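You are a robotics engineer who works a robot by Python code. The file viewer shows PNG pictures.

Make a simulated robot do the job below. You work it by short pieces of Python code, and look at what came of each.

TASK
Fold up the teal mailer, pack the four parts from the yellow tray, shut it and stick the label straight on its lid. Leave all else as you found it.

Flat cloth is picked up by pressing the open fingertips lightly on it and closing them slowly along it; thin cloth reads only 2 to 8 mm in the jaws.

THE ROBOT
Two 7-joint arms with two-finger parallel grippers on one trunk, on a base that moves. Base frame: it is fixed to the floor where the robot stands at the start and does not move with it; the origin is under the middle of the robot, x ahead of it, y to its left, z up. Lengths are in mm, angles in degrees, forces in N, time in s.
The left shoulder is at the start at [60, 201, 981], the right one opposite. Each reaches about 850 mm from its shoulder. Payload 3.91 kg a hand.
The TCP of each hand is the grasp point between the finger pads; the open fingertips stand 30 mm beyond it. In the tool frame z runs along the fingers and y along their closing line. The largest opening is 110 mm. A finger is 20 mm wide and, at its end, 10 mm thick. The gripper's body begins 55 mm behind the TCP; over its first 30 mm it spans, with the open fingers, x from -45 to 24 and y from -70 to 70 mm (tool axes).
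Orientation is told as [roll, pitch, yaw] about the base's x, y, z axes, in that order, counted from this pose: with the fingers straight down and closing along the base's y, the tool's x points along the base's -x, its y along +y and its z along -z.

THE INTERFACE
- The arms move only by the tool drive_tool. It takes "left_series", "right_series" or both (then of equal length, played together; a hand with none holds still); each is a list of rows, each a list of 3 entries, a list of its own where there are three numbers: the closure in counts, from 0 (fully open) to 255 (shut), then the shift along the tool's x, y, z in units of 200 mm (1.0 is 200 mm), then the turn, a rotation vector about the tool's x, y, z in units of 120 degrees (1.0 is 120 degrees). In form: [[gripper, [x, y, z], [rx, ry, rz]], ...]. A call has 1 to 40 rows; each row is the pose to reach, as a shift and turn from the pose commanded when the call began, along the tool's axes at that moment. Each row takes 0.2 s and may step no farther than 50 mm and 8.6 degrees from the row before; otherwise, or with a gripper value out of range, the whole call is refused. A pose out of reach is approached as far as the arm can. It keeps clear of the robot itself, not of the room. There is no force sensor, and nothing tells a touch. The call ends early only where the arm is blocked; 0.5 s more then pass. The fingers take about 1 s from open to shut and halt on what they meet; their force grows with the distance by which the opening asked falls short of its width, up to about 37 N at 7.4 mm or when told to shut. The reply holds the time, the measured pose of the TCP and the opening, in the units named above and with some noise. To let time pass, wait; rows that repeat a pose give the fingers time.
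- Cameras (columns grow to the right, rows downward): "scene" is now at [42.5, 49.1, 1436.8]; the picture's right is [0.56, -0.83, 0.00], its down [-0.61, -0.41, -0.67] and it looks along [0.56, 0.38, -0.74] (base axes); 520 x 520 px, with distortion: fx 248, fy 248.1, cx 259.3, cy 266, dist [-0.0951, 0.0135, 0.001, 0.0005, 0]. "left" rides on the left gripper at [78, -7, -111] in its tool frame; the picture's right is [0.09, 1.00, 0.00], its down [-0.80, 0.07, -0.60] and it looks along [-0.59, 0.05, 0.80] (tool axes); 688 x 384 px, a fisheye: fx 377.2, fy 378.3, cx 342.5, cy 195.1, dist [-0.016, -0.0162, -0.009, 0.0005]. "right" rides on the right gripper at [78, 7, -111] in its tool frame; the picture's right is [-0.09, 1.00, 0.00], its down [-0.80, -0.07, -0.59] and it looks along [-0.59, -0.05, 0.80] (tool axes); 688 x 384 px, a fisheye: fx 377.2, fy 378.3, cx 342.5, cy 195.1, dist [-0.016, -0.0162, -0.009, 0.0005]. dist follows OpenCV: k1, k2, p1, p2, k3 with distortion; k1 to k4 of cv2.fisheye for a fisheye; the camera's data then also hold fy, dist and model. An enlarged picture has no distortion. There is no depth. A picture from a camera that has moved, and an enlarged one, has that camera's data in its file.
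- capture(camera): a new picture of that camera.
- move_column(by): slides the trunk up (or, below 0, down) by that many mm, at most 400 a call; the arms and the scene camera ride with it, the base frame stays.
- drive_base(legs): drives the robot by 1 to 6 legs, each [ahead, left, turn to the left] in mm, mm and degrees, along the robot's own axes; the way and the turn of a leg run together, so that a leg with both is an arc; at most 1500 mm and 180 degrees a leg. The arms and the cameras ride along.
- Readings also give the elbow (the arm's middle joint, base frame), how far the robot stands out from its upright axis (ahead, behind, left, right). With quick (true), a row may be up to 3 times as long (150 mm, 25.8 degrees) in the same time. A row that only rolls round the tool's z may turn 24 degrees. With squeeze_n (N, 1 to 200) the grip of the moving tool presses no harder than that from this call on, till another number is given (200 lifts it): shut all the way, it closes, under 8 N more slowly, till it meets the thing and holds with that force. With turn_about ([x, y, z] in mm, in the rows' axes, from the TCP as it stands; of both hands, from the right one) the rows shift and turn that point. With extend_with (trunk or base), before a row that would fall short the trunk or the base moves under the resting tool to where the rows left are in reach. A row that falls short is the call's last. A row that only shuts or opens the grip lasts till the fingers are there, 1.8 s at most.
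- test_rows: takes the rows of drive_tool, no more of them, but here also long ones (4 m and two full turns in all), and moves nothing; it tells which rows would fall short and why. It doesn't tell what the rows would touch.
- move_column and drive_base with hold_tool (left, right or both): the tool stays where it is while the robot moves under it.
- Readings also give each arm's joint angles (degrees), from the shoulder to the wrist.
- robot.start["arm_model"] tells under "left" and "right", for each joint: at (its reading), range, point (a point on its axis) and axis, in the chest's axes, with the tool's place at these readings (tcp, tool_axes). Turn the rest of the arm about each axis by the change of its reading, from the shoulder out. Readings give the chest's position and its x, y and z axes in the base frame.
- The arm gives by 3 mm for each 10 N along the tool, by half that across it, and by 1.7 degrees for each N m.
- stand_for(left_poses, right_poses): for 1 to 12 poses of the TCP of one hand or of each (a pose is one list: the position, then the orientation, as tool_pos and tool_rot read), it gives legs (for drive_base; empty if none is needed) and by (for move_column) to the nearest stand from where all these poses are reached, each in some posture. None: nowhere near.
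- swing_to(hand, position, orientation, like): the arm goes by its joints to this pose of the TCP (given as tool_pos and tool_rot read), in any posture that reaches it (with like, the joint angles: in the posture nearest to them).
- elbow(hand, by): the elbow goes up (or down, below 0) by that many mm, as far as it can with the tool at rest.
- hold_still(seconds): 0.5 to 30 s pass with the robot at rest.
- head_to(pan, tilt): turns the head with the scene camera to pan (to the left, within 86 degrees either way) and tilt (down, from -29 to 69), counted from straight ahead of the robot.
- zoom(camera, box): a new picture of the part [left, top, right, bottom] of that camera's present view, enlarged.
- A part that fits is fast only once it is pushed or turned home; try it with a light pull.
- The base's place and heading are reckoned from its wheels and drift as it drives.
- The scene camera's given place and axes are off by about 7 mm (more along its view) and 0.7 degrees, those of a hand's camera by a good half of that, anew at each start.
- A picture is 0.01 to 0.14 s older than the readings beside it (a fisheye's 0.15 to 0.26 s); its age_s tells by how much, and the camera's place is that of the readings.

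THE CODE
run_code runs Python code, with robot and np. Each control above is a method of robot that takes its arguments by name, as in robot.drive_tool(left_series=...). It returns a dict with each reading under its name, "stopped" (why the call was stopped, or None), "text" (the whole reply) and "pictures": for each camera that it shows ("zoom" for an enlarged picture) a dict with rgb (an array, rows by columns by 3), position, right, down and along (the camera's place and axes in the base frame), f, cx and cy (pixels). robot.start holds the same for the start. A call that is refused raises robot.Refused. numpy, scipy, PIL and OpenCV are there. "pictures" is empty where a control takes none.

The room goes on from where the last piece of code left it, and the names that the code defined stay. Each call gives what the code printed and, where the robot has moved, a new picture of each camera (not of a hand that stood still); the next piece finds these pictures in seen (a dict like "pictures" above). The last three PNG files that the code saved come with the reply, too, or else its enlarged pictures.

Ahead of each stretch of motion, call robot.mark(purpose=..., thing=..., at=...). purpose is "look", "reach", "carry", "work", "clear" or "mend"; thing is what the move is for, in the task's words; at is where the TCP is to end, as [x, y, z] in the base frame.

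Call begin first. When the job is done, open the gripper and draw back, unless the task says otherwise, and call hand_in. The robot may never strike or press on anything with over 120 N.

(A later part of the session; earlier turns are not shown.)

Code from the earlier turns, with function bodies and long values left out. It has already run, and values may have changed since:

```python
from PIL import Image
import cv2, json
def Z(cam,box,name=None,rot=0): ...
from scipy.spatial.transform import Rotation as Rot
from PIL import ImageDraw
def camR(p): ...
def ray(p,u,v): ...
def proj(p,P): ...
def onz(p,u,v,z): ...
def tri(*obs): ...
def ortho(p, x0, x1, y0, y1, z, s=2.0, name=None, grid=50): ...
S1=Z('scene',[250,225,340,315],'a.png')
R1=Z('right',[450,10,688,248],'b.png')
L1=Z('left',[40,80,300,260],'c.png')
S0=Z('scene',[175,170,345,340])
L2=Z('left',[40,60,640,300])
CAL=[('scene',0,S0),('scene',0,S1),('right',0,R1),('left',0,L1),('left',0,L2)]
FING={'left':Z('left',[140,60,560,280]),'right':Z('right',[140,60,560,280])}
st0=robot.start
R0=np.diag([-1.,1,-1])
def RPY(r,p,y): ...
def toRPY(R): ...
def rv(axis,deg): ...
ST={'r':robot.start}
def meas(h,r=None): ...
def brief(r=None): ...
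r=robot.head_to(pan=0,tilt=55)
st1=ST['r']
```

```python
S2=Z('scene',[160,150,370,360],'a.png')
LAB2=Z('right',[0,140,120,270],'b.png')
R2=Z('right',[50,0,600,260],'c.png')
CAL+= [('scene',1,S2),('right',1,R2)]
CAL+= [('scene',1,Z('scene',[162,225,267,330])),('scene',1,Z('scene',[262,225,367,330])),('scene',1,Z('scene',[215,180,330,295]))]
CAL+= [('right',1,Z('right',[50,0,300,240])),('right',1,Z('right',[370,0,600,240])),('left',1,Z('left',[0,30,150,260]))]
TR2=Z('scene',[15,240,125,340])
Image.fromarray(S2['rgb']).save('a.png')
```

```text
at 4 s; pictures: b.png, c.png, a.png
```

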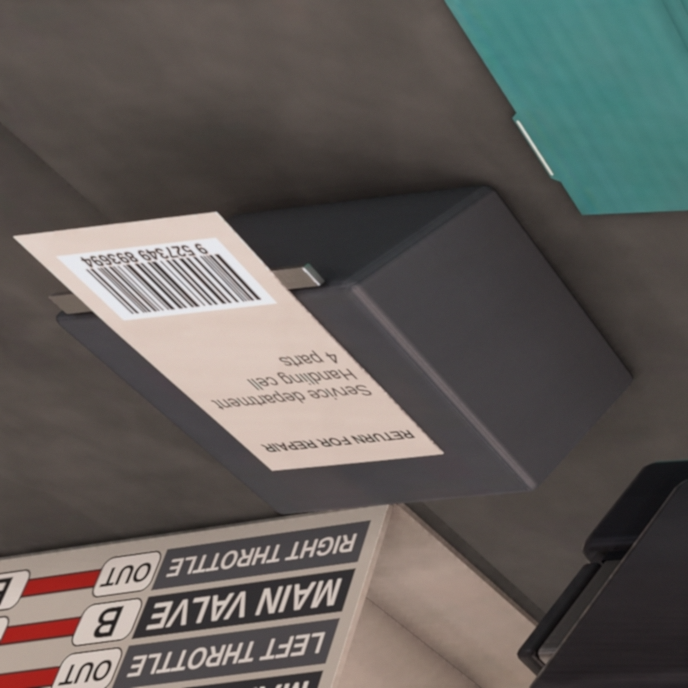

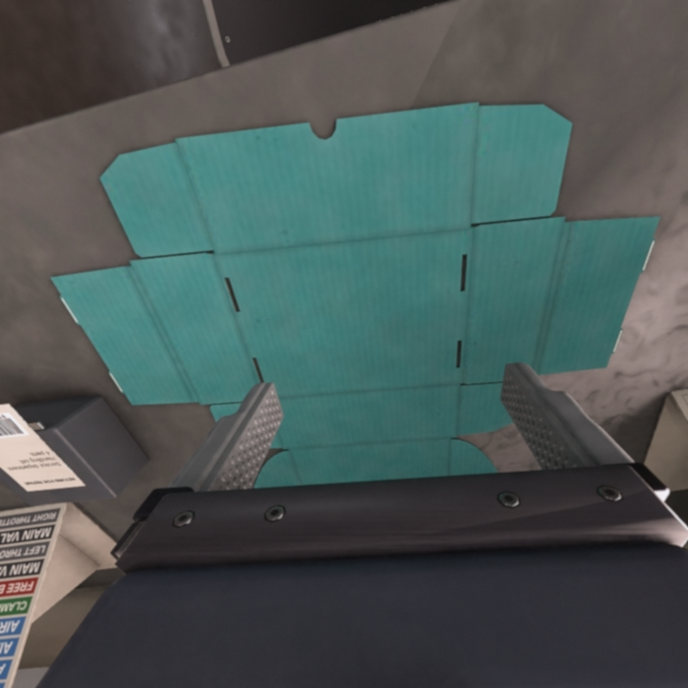

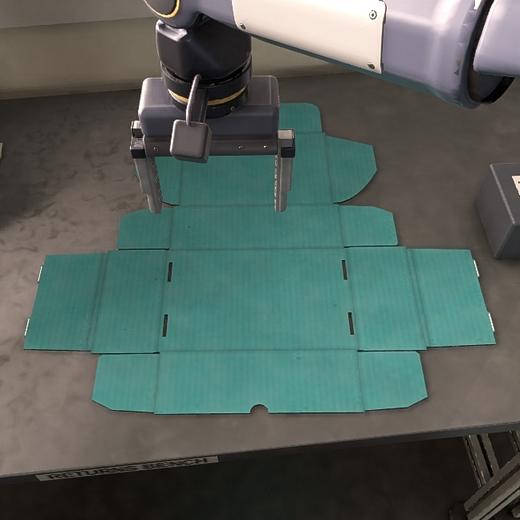

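```python
class Fr:
    def __init__(s,x,y,z,yaw): s.o=np.array([x,y,z],float); s.yaw=yaw; s.R=rv([0,0,1],yaw)
    def w(s,P): return np.array(P,float)@s.R.T+s.o
    def l(s,P): return (np.array(P,float)-s.o)@s.R
def orthoF(p,F,u0,u1,v0,v1,w,s=2.0,name=None,grid=50):
    us=np.arange(u1,u0,-1/s); vs=np.arange(v1,v0,-1/s)
    U,V=np.meshgrid(us,vs,indexing='ij'); P=F.w(np.stack([U.ravel(),V.ravel(),np.full(U.size,w)],1))
    uv=proj(p,P).astype(np.float32)
    im=Image.fromarray(cv2.remap(p['rgb'],uv[:,0].reshape(U.shape),uv[:,1].reshape(U.shape),cv2.INTER_CUBIC))
    if grid:
        d=ImageDraw.Draw(im)
        for x in np.arange(np.ceil(u0/grid)*grid,u1,grid):
            r=(u1-x)*s; d.text((2,r-5),str(int(x)),fill='yellow')
            for y in np.arange(np.ceil(v0/grid)*grid,v1,grid):
                c=(v1-y)*s; d.line([(c-2,r),(c+2,r)],fill='yellow'); d.line([(c,r-2),(c,r+2)],fill='yellow')
        for y in np.arange(np.ceil(v0/grid)*grid,v1,grid):
            c=(v1-y)*s; d.text((c-8,2),str(int(y)),fill='yellow')
    if name: im.save(name)
    return im
B=Fr(564.5,454,783,4.1)
orthoF(R2,B,-180,220,-310,310,3,2,'a.png',20)
orthoF(S2,B,-180,420,-310,310,3,2,'b.png',20)
orthoF(CAL[7][2],B,-100,440,-310,310,3,2,'c.png',20)
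```

```text
at 4 s; pictures: a.png, b.png, c.png
```

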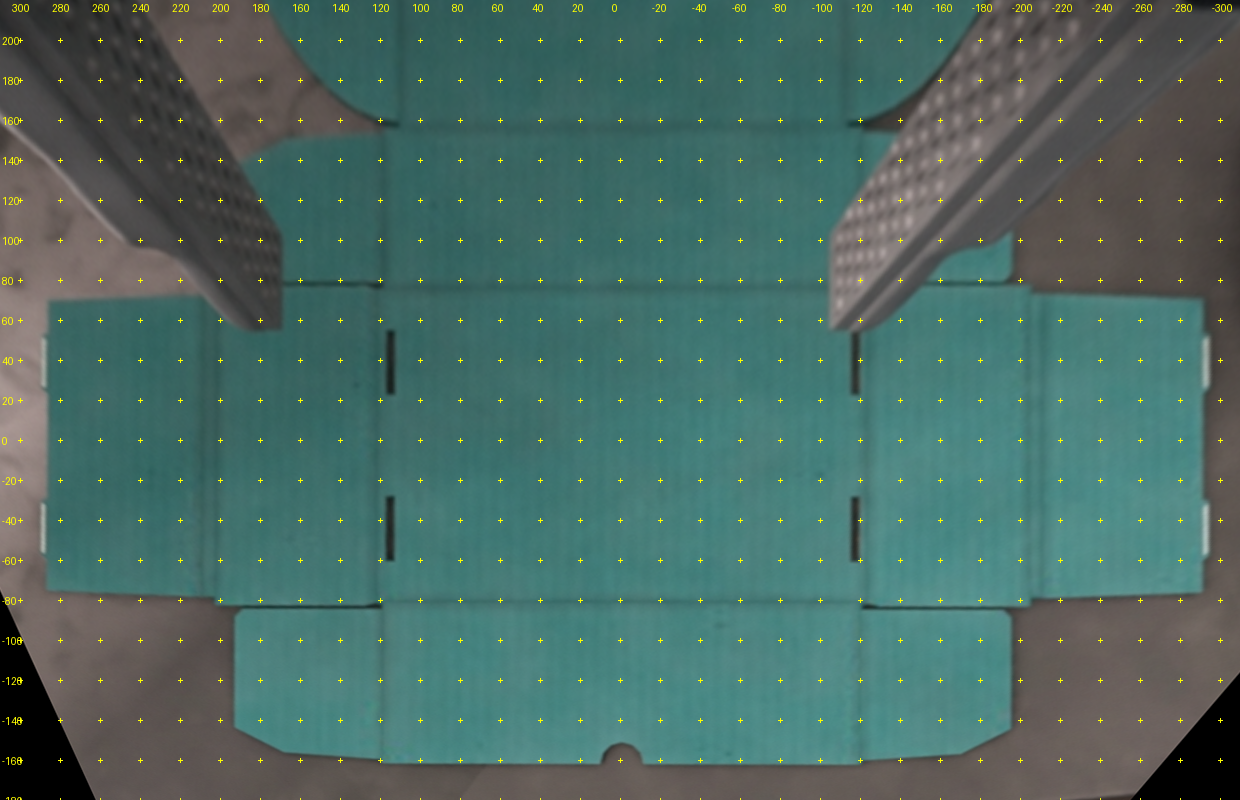

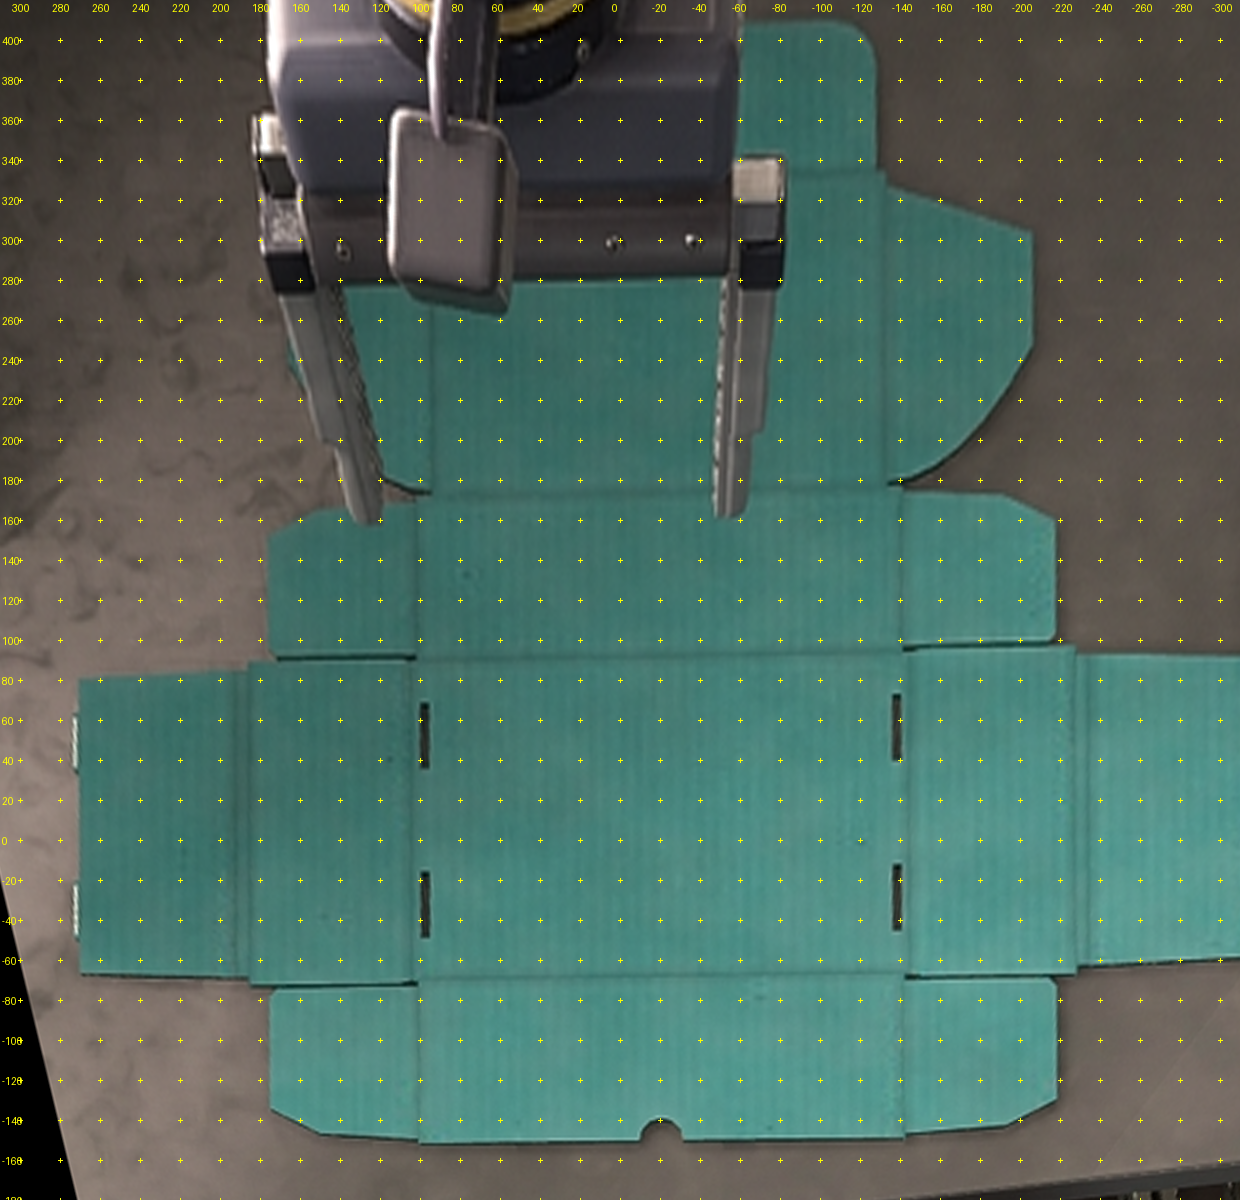

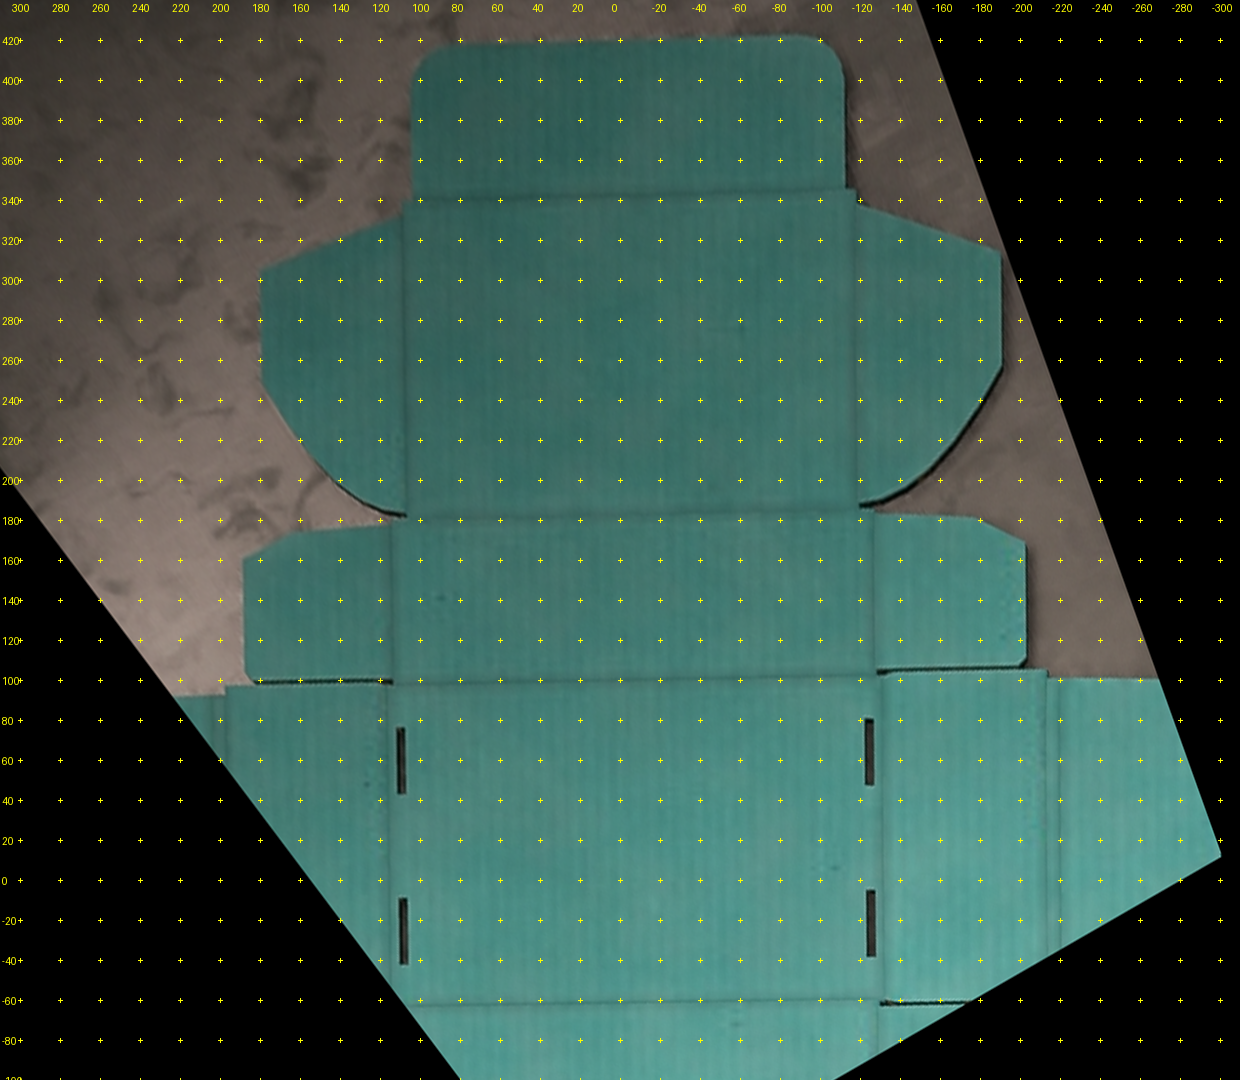

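```python
from scipy.optimize import least_squares
from scipy.ndimage import map_coordinates
CORR={'scene':np.zeros(6),'left':np.zeros(6),'right':np.zeros(6)}
def corr(p,c):
    q=dict(p); R=camR(p)
    q['position']=np.array(p['position'],float)+R.T@c[:3]
    R2_=Rot.from_rotvec(np.radians(c[3:])).as_matrix()@R
    q['right'],q['down'],q['along']=R2_; return q
def teal(p):
    a=p['rgb'].astype(float); return (a[...,1]-a[...,0])
D0=dict(fe=159.5,ev=194.5,iv=288.5,iu0=76.3,iu1=73.,su=42.,sv=116.3,te=391.,tv=107.,dv=183.,e0=157.5,e1=154.)
def edges(D):
    E=[]
    for s in(1,-1):
        E.append(([-D['fe'],s*20],[-D['fe'],s*112],[-1,0]))
        E.append(([D['te'],s*5],[D['te'],s*80],[1,0]))
        E.append(([325,s*D['tv']],[368,s*D['tv']],[0,s]))
        E.append(([235,s*D['dv']],[275,s*D['dv']],[0,s]))
        for t in(1,-1):
            E.append(([t*90,s*D['ev']],[t*136,s*D['ev']],[0,s]))
            E.append(([t*D['iu0'],s*212],[t*D['iu1'],s*284],[t,0]))
            E.append(([t*59,s*D['iv']],[t*69,s*D['iv']],[0,s]))
            E.append(([t*2,s*D['iv']],[t*24,s*D['iv']],[0,s]))
    P=[];N=[]
    for a,b,n in E:
        for f in np.linspace(0,1,6): P.append(list(np.array(a)*(1-f)+np.array(b)*f)+[0]);N.append(n+[0])
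    return np.array(P),np.array(N,float)
def findedges(p,F,D,rng):
    P,N=edges(D); T=teal(p); ts=np.arange(-rng,rng+.01,0.2); out=[]
    for i,(a,n) in enumerate(zip(P,N)):
        uv=proj(p,F.w(a+ts[:,None]*n))
        if uv.min()<2 or uv[:,0].max()>T.shape[1]-3 or uv[:,1].max()>T.shape[0]-3: continue
        v=map_coordinates(T,[uv[:,1],uv[:,0]],order=1)
        hi=v[:5].mean(); lo=v[-5:].mean()
        if hi<30 or lo>3: continue
        k=np.argmax(v<(hi+0)/2)
        if k==0: continue
        f=(v[k-1]-hi/2)/(v[k-1]-v[k]); out.append((i,uv[k-1]*(1-f)+uv[k]*f))
    return out
def rays(p,uv):
    d=np.stack([(uv[:,0]-p['cx'])/p['f'],(uv[:,1]-p['cy'])/p['f'],np.ones(len(uv))],1)@camR(p); return d
# rough start for the scene camera
def fit_rough():
    obs=[(S2,Fr(562.3,452.3,786,4.1),[(-42,116.3,(-32,97.5)),(42,116.3,(52.5,98)),(42,-116.3,(57,-138)),(-42,-116.3,(-28,-138.5)),(391,-80,(410,-100))]),
         (CAL[7][2],Fr(564.5,454,786,4.1),[(-42,116.3,(-25,108.5)),(42,116.3,(60,109.5)),(42,-116.3,(64.5,-124.5)),(-42,-116.3,(-21,-125.5)),(391,0,(421,-4))])]
    def res(c):
        o=[]
        for p,F,L in obs:
            for u,v,(a,b) in L: o+=list(proj(corr(p,c),F.w([u,v,0]))[0]-proj(p,B.w([a,b,3]))[0])
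        return np.r_[np.array(o)/3,c[:3]/7,c[3:]/0.7]
    return least_squares(res,np.zeros(6)).x
CORR['scene']=fit_rough(); print(CORR['scene'])
keys=list(D0)
x=np.r_[CORR['scene'],np.zeros(12),[564.5,454,4.1,562.3,452.3,4.1,786],[D0[k] for k in keys]]
def unpack(x):
    C={'scene':x[:6],'left':x[6:12],'right':x[12:18]}
    Fs=[Fr(x[18],x[19],x[24],x[20]),Fr(x[21],x[22],x[24],x[23])]
    return C,Fs,dict(zip(keys,x[25:]))
FP={'left':[((137,281),(10,-55,30)),((143,330),(-10,-55,30)),((516,312),(10,55,30)),((500,362),(-10,55,30))],
    'right':[((151,304),(10,-55.15,30)),((167,358),(-10,-55.15,30)),((528,273),(10,55.15,30)),((520,325),(-10,55.15,30))]}
for h in FP:
    p0,Rh=meas(h,st0)
    print(h,[np.round(proj(FING[h],p0+Rh@np.array(q))[0],0) for _,q in FP[h]],[a for a,_ in FP[h]])
for it,rng in enumerate([6,4,3]):
    C,Fs,D=unpack(x)
    OB=[findedges(corr(p,C[c]),Fs[s],D,rng) for c,s,p in CAL]
    def res(x,show=False):
        C,Fs,D=unpack(x); P,N=edges(D); o=[]
        for (c,s,p),ob in zip(CAL,OB):
            if not ob: continue
            q=corr(p,C[c]); idx=[i for i,_ in ob]; d=rays(q,np.array([u for _,u in ob]))
            X=q['position']+d*((Fs[s].o[2]-q['position'][2])/d[:,2])[:,None]
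            e=((Fs[s].l(X)-P[idx])*N[idx]).sum(1); o+=list(e/0.8)
            if show: print(c,s,len(e),np.round(np.median(np.abs(e)),2))
        pr=np.r_[x[:3]/7,x[3:6]/0.7,x[6:9]/3,x[9:12]/0.4,x[12:15]/3,x[15:18]/0.4,(x[25:]-[D0[k] for k in keys])/10]
        return np.r_[o,pr]
    x=least_squares(res,x,loss='soft_l1').x
res(x,True); C,Fs,D=unpack(x)
np.set_printoptions(precision=2); print(C,[ (F.o,F.yaw) for F in Fs],{k:round(v,1) for k,v in D.items()})
for h in FP:
    p0,Rh=meas(h,st0)
    print(h,[np.round(proj(corr(FING[h],C[h]),p0+Rh@np.array(q))[0],0) for _,q in FP[h]])
```

```text
[-8.9  7.2  0.6  0.2  0.6 -0.7]
left [array([146., 278.]), array([154., 337.]), array([512., 307.]), array([493., 362.])] [(137, 281), (143, 330), (516, 312), (500, 362)]
right [array([145., 306.]), array([163., 360.]), array([514., 275.]), array([506., 334.])] [(151, 304), (167, 358), (528, 273), (520, 325)]
scene 0 116 0.13
scene 0 55 0.08
right 0 70 0.17
left 0 33 0.09
left 0 43 0.21
left 0 8 0.32
right 0 19 0.24
scene 0 54 0.14
scene 1 117 0.12
right 1 90 0.16
scene 1 54 0.1
scene 1 54 0.09
scene 1 22 0.11
right 1 44 0.13
right 1 37 0.26
left 1 32 0.17
{'scene': array([-1.66,  6.3 ,  3.62,  0.19,  0.97, -0.6 ]), 'left': array([-3.26, -0.44,  1.33, -0.13,  0.02,  0.21]), 'right': array([-5.74,  2.65,  0.07,  0.06, -0.42,  0.2 ])} [(array([562.77, 452.95, 787.6 ]), np.float64(4.5864839179849355)), (array([564.78, 448.76, 787.6 ]), np.float64(4.376486868976332))] {'fe': np.float64(158.9), 'ev': np.float64(193.6), 'iv': np.float64(288.5), 'iu0': np.float64(75.7), 'iu1': np.float64(73.0), 'su': np.float64(42.0), 'sv': np.float64(116.3), 'te': np.float64(387.7), 'tv': np.float64(106.7), 'dv': np.float64(182.8), 'e0': np.float64(157.5), 'e1': np.float64(154.0)}
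left [array([157., 279.]), array([163., 338.]), array([524., 310.]), array([505., 365.])]
right [array([160., 295.]), array([177., 351.]), array([529., 266.]), array([520., 326.])]
at 4 s; pictures: none, as the robot has not moved
```

```python
FT={}
FT['l0']=Z('left',[180,105,240,170]);FT['l1']=Z('left',[450,125,510,190])
FT['r0']=Z('right',[185,120,245,185]);FT['r1']=Z('right',[460,100,520,165])
def gridim(p,step=50):
    im=Image.fromarray(p['rgb']).copy(); d=ImageDraw.Draw(im)
    for a in range(0,im.size[0],step):
        for b in range(0,im.size[1],step): d.point([(a,b),(a+1,b),(a,b+1),(a-1,b),(a,b-1)],fill='yellow')
    return im
def side(ims,name):
    W=sum(i.size[0] for i in ims);H=max(i.size[1] for i in ims);o=Image.new('RGB',(W,H));x0=0
    for i in ims:o.paste(i,(x0,0));x0+=i.size[0]
    o.save(name)
side([gridim(FT['l0']),gridim(FT['l1'])],'a.png');side([gridim(FT['r0']),gridim(FT['r1'])],'b.png')
SF=Z('scene',[205,175,290,260],'c.png')
```

```text
at 4 s; pictures: a.png, b.png, c.png
```

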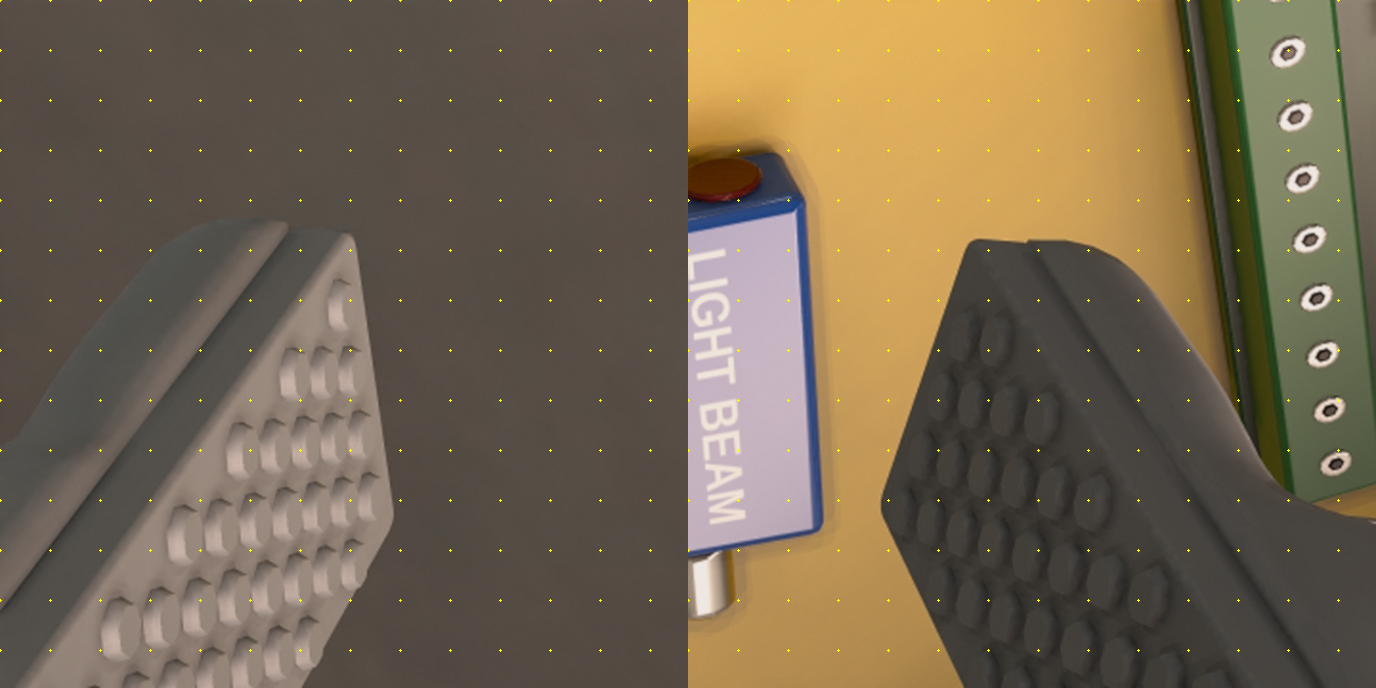

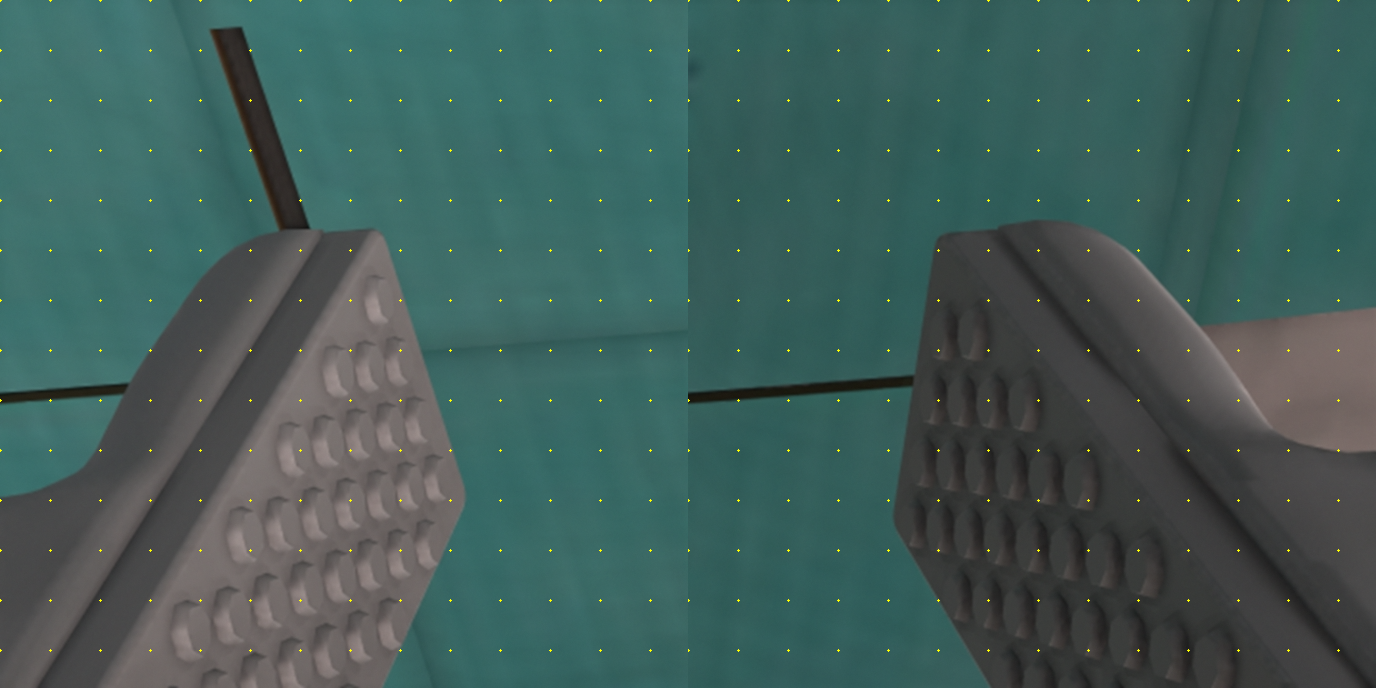

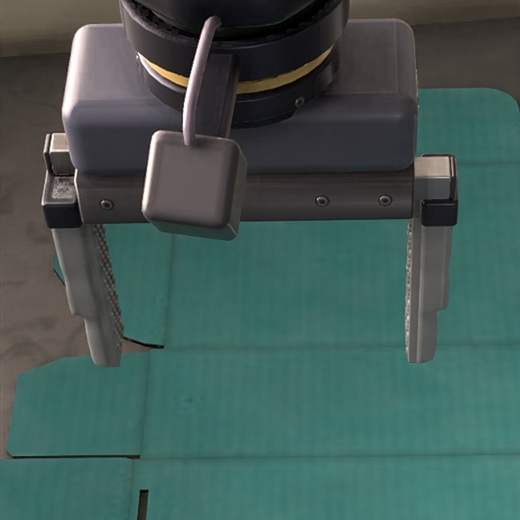

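```python
FO=[('left',FT['l0'],'left',(354,233),(1,-1)),('left',FT['l0'],'left',(395,517),(-1,-1)),
    ('left',FT['l1'],'left',(971-688,239),(1,1)),('left',FT['l1'],'left',(879-688,508),(-1,1)),
    ('right',FT['r0'],'right',(381,229),(1,-1)),('right',FT['r0'],'right',(467,499),(-1,-1)),
    ('right',FT['r1'],'right',(937-688,234),(1,1)),('right',FT['r1'],'right',(892-688,520),(-1,1)),
    ('scene',SF,'right',(119.5,367),(1,1)),('scene',SF,'right',(409,362.5),(1,-1))]
x2=np.r_[x,[9,55.6,30]]
def res2(x2,show=False):
    x=x2[:-3]; C,Fs,D=unpack(x); o=[]
    for c,p,h,uv,(sx,sy) in FO:
        p0,Rh=meas(h,st1); P=p0+Rh@np.array([sx*x2[-3],sy*x2[-2],x2[-1]]); q=corr(p,C[c])
        e=(proj(q,P)[0]-uv)*np.linalg.norm(P-q['position'])/p['f']; o+=list(e/(0.25 if c!='scene' else 0.6))
        if show: print(c,e)
    return np.r_[res(x,show),o,(x2[-3]-9.5)/1,(x2[-2]-55.5)/0.7,(x2[-1]-30)/0.3]
x2=least_squares(res2,x2,loss='soft_l1').x
res2(x2,True); C,Fs,D=unpack(x2[:-3]); print(x2[-3:])
print(C,[ (F.o,F.yaw) for F in Fs],{k:round(float(v),1) for k,v in D.items()})
```

```text
left [ 0.03 -0.05]
left [-0.05  0.08]
left [-0.06  0.34]
left [0.04 0.13]
right [ 0.12 -0.36]
right [-0.01 -0.62]
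right [0.05 0.25]
right [0.01 0.19]
scene [-1.36  0.15]
scene [-1.01  0.63]
scene 0 116 0.14
scene 0 55 0.07
right 0 70 0.21
left 0 33 0.15
left 0 43 0.18
left 0 8 0.5
right 0 19 0.21
scene 0 54 0.12
scene 1 117 0.12
right 1 90 0.23
scene 1 54 0.16
scene 1 54 0.1
scene 1 22 0.15
right 1 44 0.17
right 1 37 0.34
left 1 32 0.07
[ 9.66 56.24 30.06]
{'scene': array([-4.12,  7.33,  5.51,  0.14,  0.91, -0.57]), 'left': array([ 0.72,  0.62,  4.65, -0.39,  0.08,  0.19]), 'right': array([-3.71,  1.97,  3.16,  0.11, -0.42,  0.23])} [(array([564.91, 456.38, 783.51]), np.float64(4.609115308623394)), (array([566.89, 450.48, 783.51]), np.float64(4.400752996125413))] {'fe': 159.5, 'ev': 194.3, 'iv': 289.5, 'iu0': 76.0, 'iu1': 73.3, 'su': 42.0, 'sv': 116.3, 'te': 389.8, 'tv': 107.2, 'dv': 183.6, 'e0': 157.5, 'e1': 154.0}
at 4 s; pictures: none, as the robot has not moved
```

```python
np.set_printoptions(precision=1)
CORR=C
B=Fr(566.5,450.2,781.5,4.4)
def nrm(a): a=np.array(a,float); return a/np.linalg.norm(a)
def ori(z,x):
    z=nrm(z); x=np.array(x,float); x=nrm(x-z*(x@z)); return np.stack([x,np.cross(z,x),z],1)
def sd(a): return np.sin(np.radians(a))
def cd(a): return np.cos(np.radians(a))
def WP(P,R,w,pt=(0,0,0),n=None,step=None):
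    # waypoint in the box frame: tool point pt is at P
    return dict(p=B.w(np.array(P,float)-R@np.array(pt,float)),R=B.R@R,w=w,pt=np.array(pt,float),n=n,step=step)
CMD={}
def sync(*hs):
    for h in hs:
        p,R=meas(h); CMD[h]=dict(p=p,R=R,w=CMD[h]['w'] if h in CMD else 110.)
sync('left','right')
def interp(a,b,f):
    pt=b.get('pt',np.zeros(3)); R=a['R']@Rot.from_rotvec(Rot.from_matrix(a['R'].T@b['R']).as_rotvec()*f).as_matrix()
    P=(a['p']+a['R']@pt)*(1-f)+(b['p']+b['R']@pt)*f
    return dict(p=P-R@pt,R=R,w=a['w']*(1-f)+b['w']*f,pt=pt)
def need(a,b,step):
    ang=np.degrees(Rot.from_matrix(a['R'].T@b['R']).magnitude())
    d=np.linalg.norm(a['p']-b['p']); st=b.get('step') or step
    return max(b.get('n') or 1,int(np.ceil(d/st-1e-6)),int(np.ceil(ang/8.0-1e-6)))
def expand(left=None,right=None,step=35,start=None):
    W={h:w for h,w in(('left',left),('right',right)) if w}
    cur={h:(start or CMD)[h] for h in W}; out={h:[] for h in W}
    for i in range(max(len(w) for w in W.values())):
        tg={h:(W[h][i] if i<len(W[h]) and W[h][i] is not None else dict(cur[h],n=None,step=None)) for h in W}
        n=max(need(cur[h],tg[h],step) for h in W)
        for h in W:
            out[h]+=[interp(cur[h],tg[h],(k+1)/n) for k in range(n)]; cur[h]=tg[h]
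    return out
def rows(h,seq):
    c=CMD[h]; o=[]
    for s in seq:
        g=int(round(np.clip(255*(1-s['w']/110),0,255)))
        o.append([g,[float(a) for a in c['R'].T@(s['p']-c['p'])/200],[float(a) for a in np.degrees(Rot.from_matrix(c['R'].T@s['R']).as_rotvec())/120]])
    return o
def test(T):
    n=len(next(iter(T.values()))); idx=np.unique(np.linspace(0,n-1,min(n,40)).round().astype(int))
    r=robot.test_rows(**{h+'_series':rows(h,[s[i] for i in idx]) for h,s in T.items()}); print('test:',n,'rows;',r['text']); return r
def run(T,**kw):
    n=len(next(iter(T.values()))); k=int(np.ceil(n/40)); m=int(np.ceil(n/k))
    for i in range(0,n,m):
        r=robot.drive_tool(**{h+'_series':rows(h,s[i:i+m]) for h,s in T.items()},**kw); ST['r']=r
        for h,s in T.items(): CMD[h]=s[i:i+m][-1]
        if r['stopped']: print('STOPPED',r['text']); return r
    return r
def state(pt={}):
    r=ST['r']; print('t',r['clock'],'stopped',r['stopped'],'chest z',r['chest position'][2])
    for h in('left','right'):
        p,R=meas(h); c=CMD[h]; q=np.array(pt.get(h,c.get('pt',np.zeros(3))),float)
        print(' ',h,'pt',B.l(p+R@q),'err',(p-c['p'])@B.R,'rot err',np.degrees(Rot.from_matrix(R@c['R'].T).as_rotvec())@B.R,'w',r[h+'_width'],'q',np.array(r[h+'_joint angles']).round(0))
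def mark(purpose,thing,wp): robot.mark(purpose=purpose,thing=thing,at=[float(a) for a in wp['p']])
# ---- box model
A_,B_,HF,HB,LL,HO,RL,HI=78.5,122.,81.,80.5,157.,81.5,6.5,79.5
def Tm(R=np.eye(3),t=(0,0,0)): M=np.eye(4);M[:3,:3]=R;M[:3,3]=t;return M
def child(M,o,out,ang):
    # child frame: x runs outward from the crease, y along it, z the inside face
    out=np.array(list(out)+[0.]);y=np.cross([0,0,1.],out)
    return M@Tm(np.stack([out,y,[0,0,1.]],1)@rv([0,1,0],-ang),list(o)+[0])
EAR=[(0,3.5),(71,3.5),(74.6,7),(74.6,62.5),(50,75.5),(0,79)]
DUST=[(0,2),(10,3),(25,10),(40,22),(55,42),(72,69),(72,123),(0,148)]
def panels(a):
    g=lambda k:a.get(k,0.); M0=a.get('M',np.eye(4))@Tm(t=(0,0,1.5)); P={}
    rect=lambda l,h:[(0,-h),(l,-h),(l,h),(0,h)]
    P['base']=(M0,[(-A_,-B_),(A_,-B_),(A_,B_),(-A_,B_)])
    Mf=child(M0,(-A_,0),(-1,0),g('f'));P['f']=(Mf,rect(HF,119.7))
    Mb=child(M0,(A_,0),(1,0),g('b'));P['b']=(Mb,rect(HB,119.7))
    Ml=child(Mb,(HB,0),(1,0),g('lid'));P['lid']=(Ml,rect(LL,111.5))
    P['tuck']=(child(Ml,(LL,0),(1,0),g('tuck')),[(0,-107),(55,-107),(69,-101),(75,-87),(75,87),(69,101),(55,107),(0,107)])
    for s,n in((1,'L'),(-1,'R')):
        P['ef'+n]=(child(Mf,(0,-s*119.7),(0,-s),g('ef'+n)),[(x,s*y) for x,y in EAR])
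        P['eb'+n]=(child(Mb,(0,s*119.7),(0,s),g('eb'+n)),[(x,-s*y) for x,y in EAR])
        P['d'+n]=(child(Ml,(0,s*111.5),(0,s),g('d'+n)),[(x,-s*y) for x,y in DUST])
        Mo=child(M0,(0,s*B_),(0,s),g('o'+n));P['o'+n]=(Mo,rect(HO,80))
        Mr=child(Mo,(HO,0),(1,0),g('r'+n));P['r'+n]=(Mr,rect(RL,76))
        P['i'+n]=(child(Mr,(RL,0),(1,0),g('i'+n)),[(0,-76),(HI,-73.3),(HI,73.3),(0,76)])
    return P
def ppt(a,k,x,y,z=0): return (panels(a)[k][0]@[x,y,z,1])[:3]
_pc={}
def cloud(a,skip=()):
    out={}
    for k,(M,poly) in panels(a).items():
        if k in skip: continue
        if k not in _pc:
            pl=np.array(poly,np.float32);lo,hi=pl.min(0),pl.max(0)
            G=[(x,y) for x in np.arange(lo[0],hi[0],4) for y in np.arange(lo[1],hi[1],4) if cv2.pointPolygonTest(pl,(float(x),float(y)),False)>=0]
            for i in range(len(pl)):
                p,q=pl[i],pl[(i+1)%len(pl)]; G+=[tuple(p+(q-p)*f) for f in np.linspace(0,1,int(np.linalg.norm(q-p)/2)+2)]
            _pc[k]=np.c_[np.array(G),np.zeros(len(G)),np.ones(len(G))]
        out[k]=(_pc[k]@M.T)[:,:3]
    return out
def parts(h,w):
    s=-7 if h=='left' else 7; a=w/2
    return {'f+':([-10,a,0],[10,a+10,30]),'f-':([-10,-a-10,0],[10,-a,30]),'F+':([-11,a,-75],[11,a+15,0]),'F-':([-11,-a-15,-75],[11,-a,0]),
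            'rail':([-24,-62,-75],[24,62,-55]),'body':([-45,-65,-112],[24,65,-72]),'wrist':([-45,-45,-260],[45,45,-112]),'cam':([40,s-24,-145],[104,s+24,-98])}
def boxd(Q,lo,hi):
    lo=np.array(lo,float);hi=np.array(hi,float);d=np.abs(Q-(lo+hi)/2)-(hi-lo)/2
    return np.linalg.norm(np.maximum(d,0),axis=1)+np.minimum(d.max(1),0)
def corners(lo,hi): return np.array([[x,y,z] for x in(lo[0],hi[0]) for y in(lo[1],hi[1]) for z in(lo[2],hi[2])],float)
def clear(h,s,a,lim=8,skip=()):
    p=B.l(s['p']);R=B.R.T@s['R'];o=[];cl=cloud(a,skip)
    for n,(lo,hi) in parts(h,s['w']).items():
        t=(corners(lo,hi)@R.T+p)[:,2].min()
        if n=='wrist': t=min((p+R[:,2]*z)[2] for z in(-112,-260))-45*np.hypot(R[0,2],R[1,2])
        if t<lim: o.append((n,'table',round(float(t),1)))
        for k,Q in cl.items():
            q=(Q-p)@R
            if n=='wrist':
                dd=np.c_[np.hypot(q[:,0],q[:,1])-45,np.abs(q[:,2]+186)-74]; d=(np.linalg.norm(np.maximum(dd,0),axis=1)+np.minimum(dd.max(1),0)).min()-1.5
            else: d=boxd(q,lo,hi).min()-1.5
            if d<lim: o.append((n,k,round(float(d),1)))
    return o
def handgap(sl,sr):
    best=(1e9,)
    for n,(lo,hi) in parts('left',sl['w']).items():
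        G=np.array(np.meshgrid(*[np.linspace(lo[i],hi[i],6) for i in range(3)])).reshape(3,-1).T
        Q=((G@sl['R'].T+sl['p'])-sr['p'])@sr['R']
        for m,(l2,h2) in parts('right',sr['w']).items(): best=min(best,(round(float(boxd(Q,l2,h2).min()),1),n,m))
    return best
def ZC(cam,box): return corr(Z(cam,box),CORR[cam])
def look(cam,P,half):
    p=corr(robot.capture(camera=cam)['pictures'][cam],CORR[cam]); u,v=proj(p,B.w(P))[0]; H,W=p['rgb'].shape[:2]
    return ZC(cam,[max(0,u-half),max(0,v-half),min(W,u+half),min(H,v+half)])
def overlay(p,a,name=None,scale=1,keys=None):
    im=Image.fromarray(p['rgb']).resize((int(p['rgb'].shape[1]*scale),int(p['rgb'].shape[0]*scale)),Image.BICUBIC); d=ImageDraw.Draw(im)
    for k,(M,poly) in panels(a).items():
        if keys and k not in keys: continue
        Q=(np.array([[x,y,0,1] for x,y in poly+poly[:1]])@M.T)[:,:3]; W=B.w(Q)
        if ((W-p['position'])@p['along']).min()<10: continue
        d.line([tuple(q) for q in (proj(p,W)+0.5)*scale-0.5],fill=(255,60,200))
    if name: im.save(name)
    return im
overlay(corr(S2,CORR['scene']),{},'a.png',2)
TIP=(0,0,30)
RH=ori([0,-sd(35),-cd(35)],[-1,0,0])
RF=ori([sd(4),0,-cd(4)],[0,-1,0]); print(RF)
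PN=(0,55,30)
L=[WP([-60,260,110],RH,40,TIP),WP([-10,80,30],RH,0,TIP)]
Rr=[WP([-150,-50,110],ori([0,0,-1],[-0.3,-1,0]),110,PN),WP([-167,-60,25],RF,110,PN)]
T=expand(L,Rr); test(T)
print(min(handgap(a,b) for a,b in zip(T['left'],T['right'])))
print(clear('left',WP([-10,80,8],RH,0,TIP),{'f':115}))
```

```text
[[ 0.  -1.   0.1]
 [-1.  -0.   0. ]
 [ 0.  -0.1 -1. ]]
test: 16 rows; every row is in reach
(95.2, 'rail', 'body')
[('f+', 'table', 2.3), ('f+', 'base', 0.4), ('f-', 'base', 5.3)]
at 4 s; pictures: scene, a.png
```

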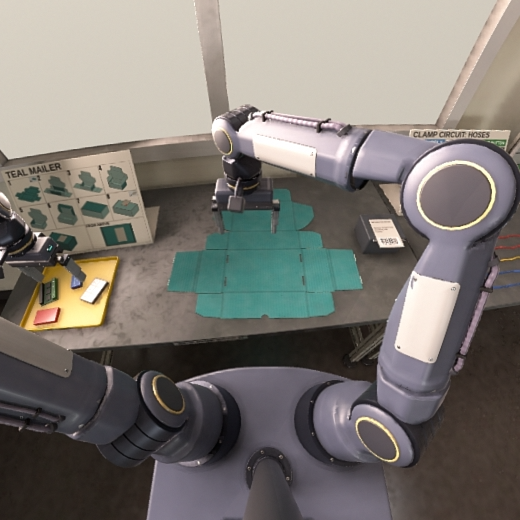

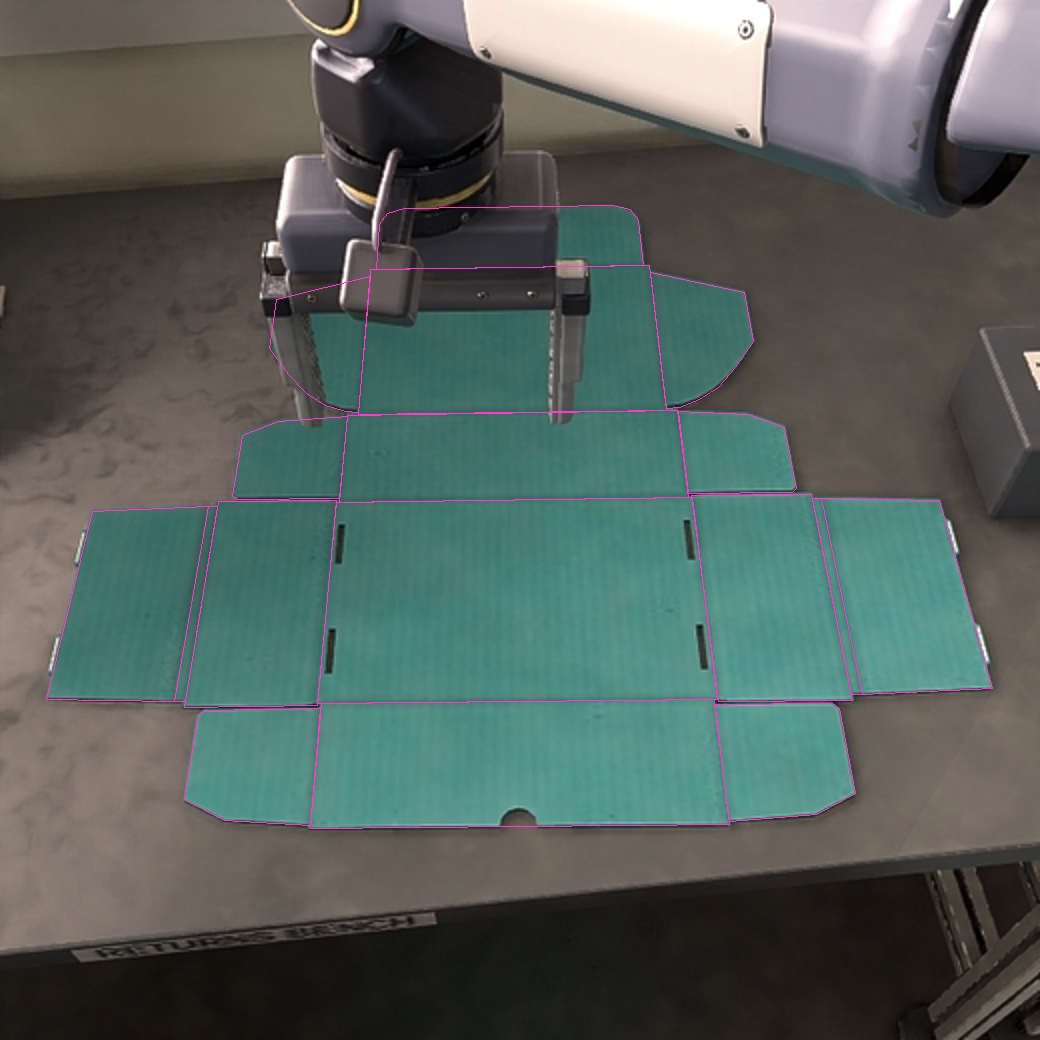

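```python
DOWN=ori([0,0,-1],[-1,0,0])
L=[WP([-60,220,110],DOWN,85,TIP),WP([-10,64,16],DOWN,70,TIP)]
Rr=[WP([-140,-70,120],ori([0,0,-1],[-0.3,-1,0]),110,PN),WP([-167,-88,14],RF,110,PN)]
T=expand(L,Rr,step=40); test(T)
print(min(handgap(a,b) for a,b in zip(T['left'],T['right'])))
test(expand(L+[None],Rr+[WP([-55,-88,55],RF,110,PN)]))
mark('reach','teal mailer front wall',Rr[-1])
run(T); state()
pl=look('left',[-60,64,3],190); overlay(pl,{},'a.png')
pr=look('right',[-150,-88,3],110); overlay(pr,{},'b.png')
```

```text
test: 15 rows; every row is in reach
(46.7, 'body', 'body')
test: 20 rows; every row is in reach
t 8.4 stopped None chest z 980.6
  left pt [-10.4  63.9  17. ] err [-0.3 -0.1  1. ] rot err [0.1 0.1 0.2] w 70.2 q [-12.  44.  10.  98. -34.  52.  45.]
  right pt [-169.   -90.4   15.5] err [-1.9 -2.3  1.4] rot err [0.3 0.1 0.3] w 110.3 q [ -9.  31.  18. 124. -47.  42. -27.]
at 8 s; pictures: scene, right, left, a.png, b.png
```

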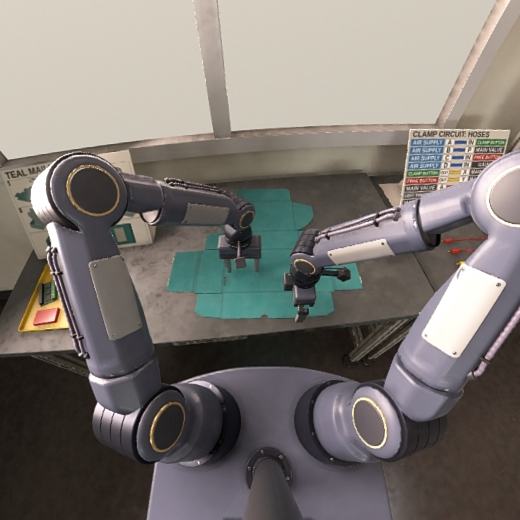

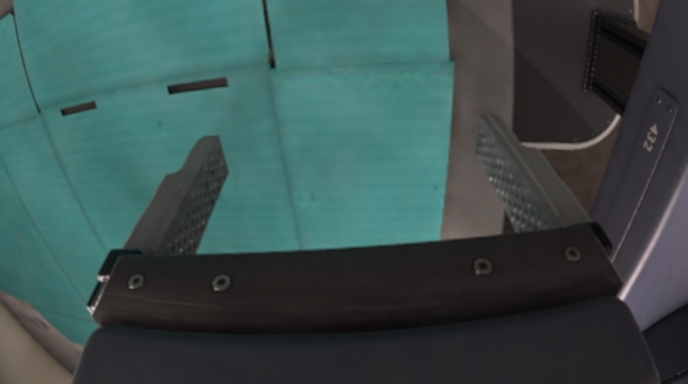

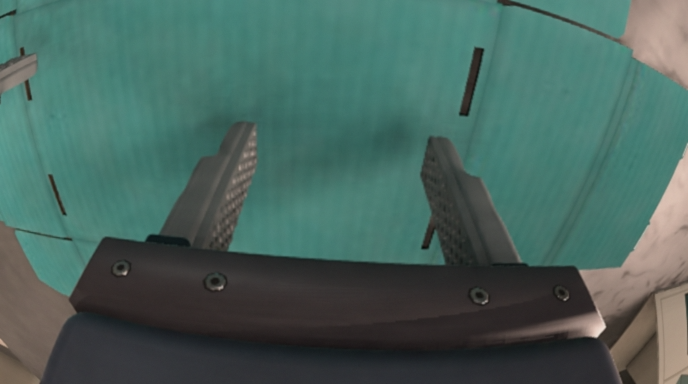

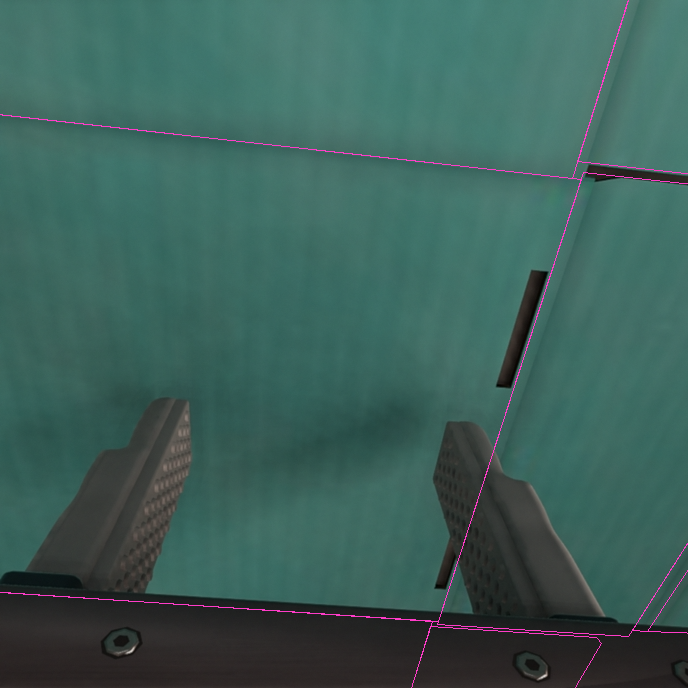

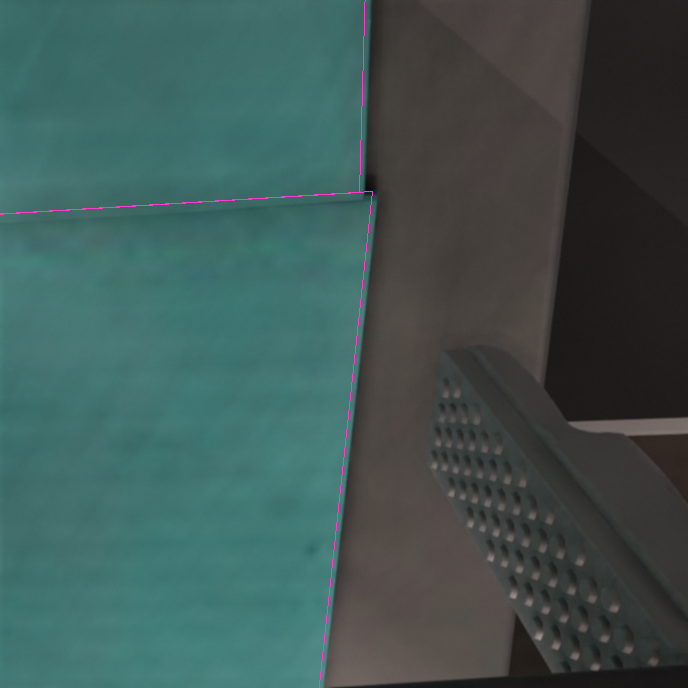

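```python
sync('left','right')
L=[WP([-10,64,6],DOWN,70,TIP),WP([-10,64,-2],DOWN,70,TIP,n=2)]
Rr=[WP([-166,-88,5],RF,110,PN),WP([-165,-88,-1.5],RF,110,PN,n=2)]
mark('reach','teal mailer front wall',Rr[-1])
run(expand(L,Rr)); state()
pr=look('right',[-160,-88,3],45); overlay(pr,{},'b.png')
pl=look('left',[-10,64,3],130); overlay(pl,{},'a.png')
```

```text
t 9.3 stopped None chest z 980.9
  left pt [-10.4  63.3   2.2] err [-0.4 -0.7  4.2] rot err [0.1 0.  0.2] w 70.2 q [-12.  45.  10.  99. -35.  49.  46.]
  right pt [-164.4  -86.3   -1.1] err [0.8 1.5 0.2] rot err [-0.2  0.2 -0.3] w 110.3 q [-10.  35.  16. 123. -50.  40. -24.]
at 9 s; pictures: scene, right, left, b.png, a.png
```

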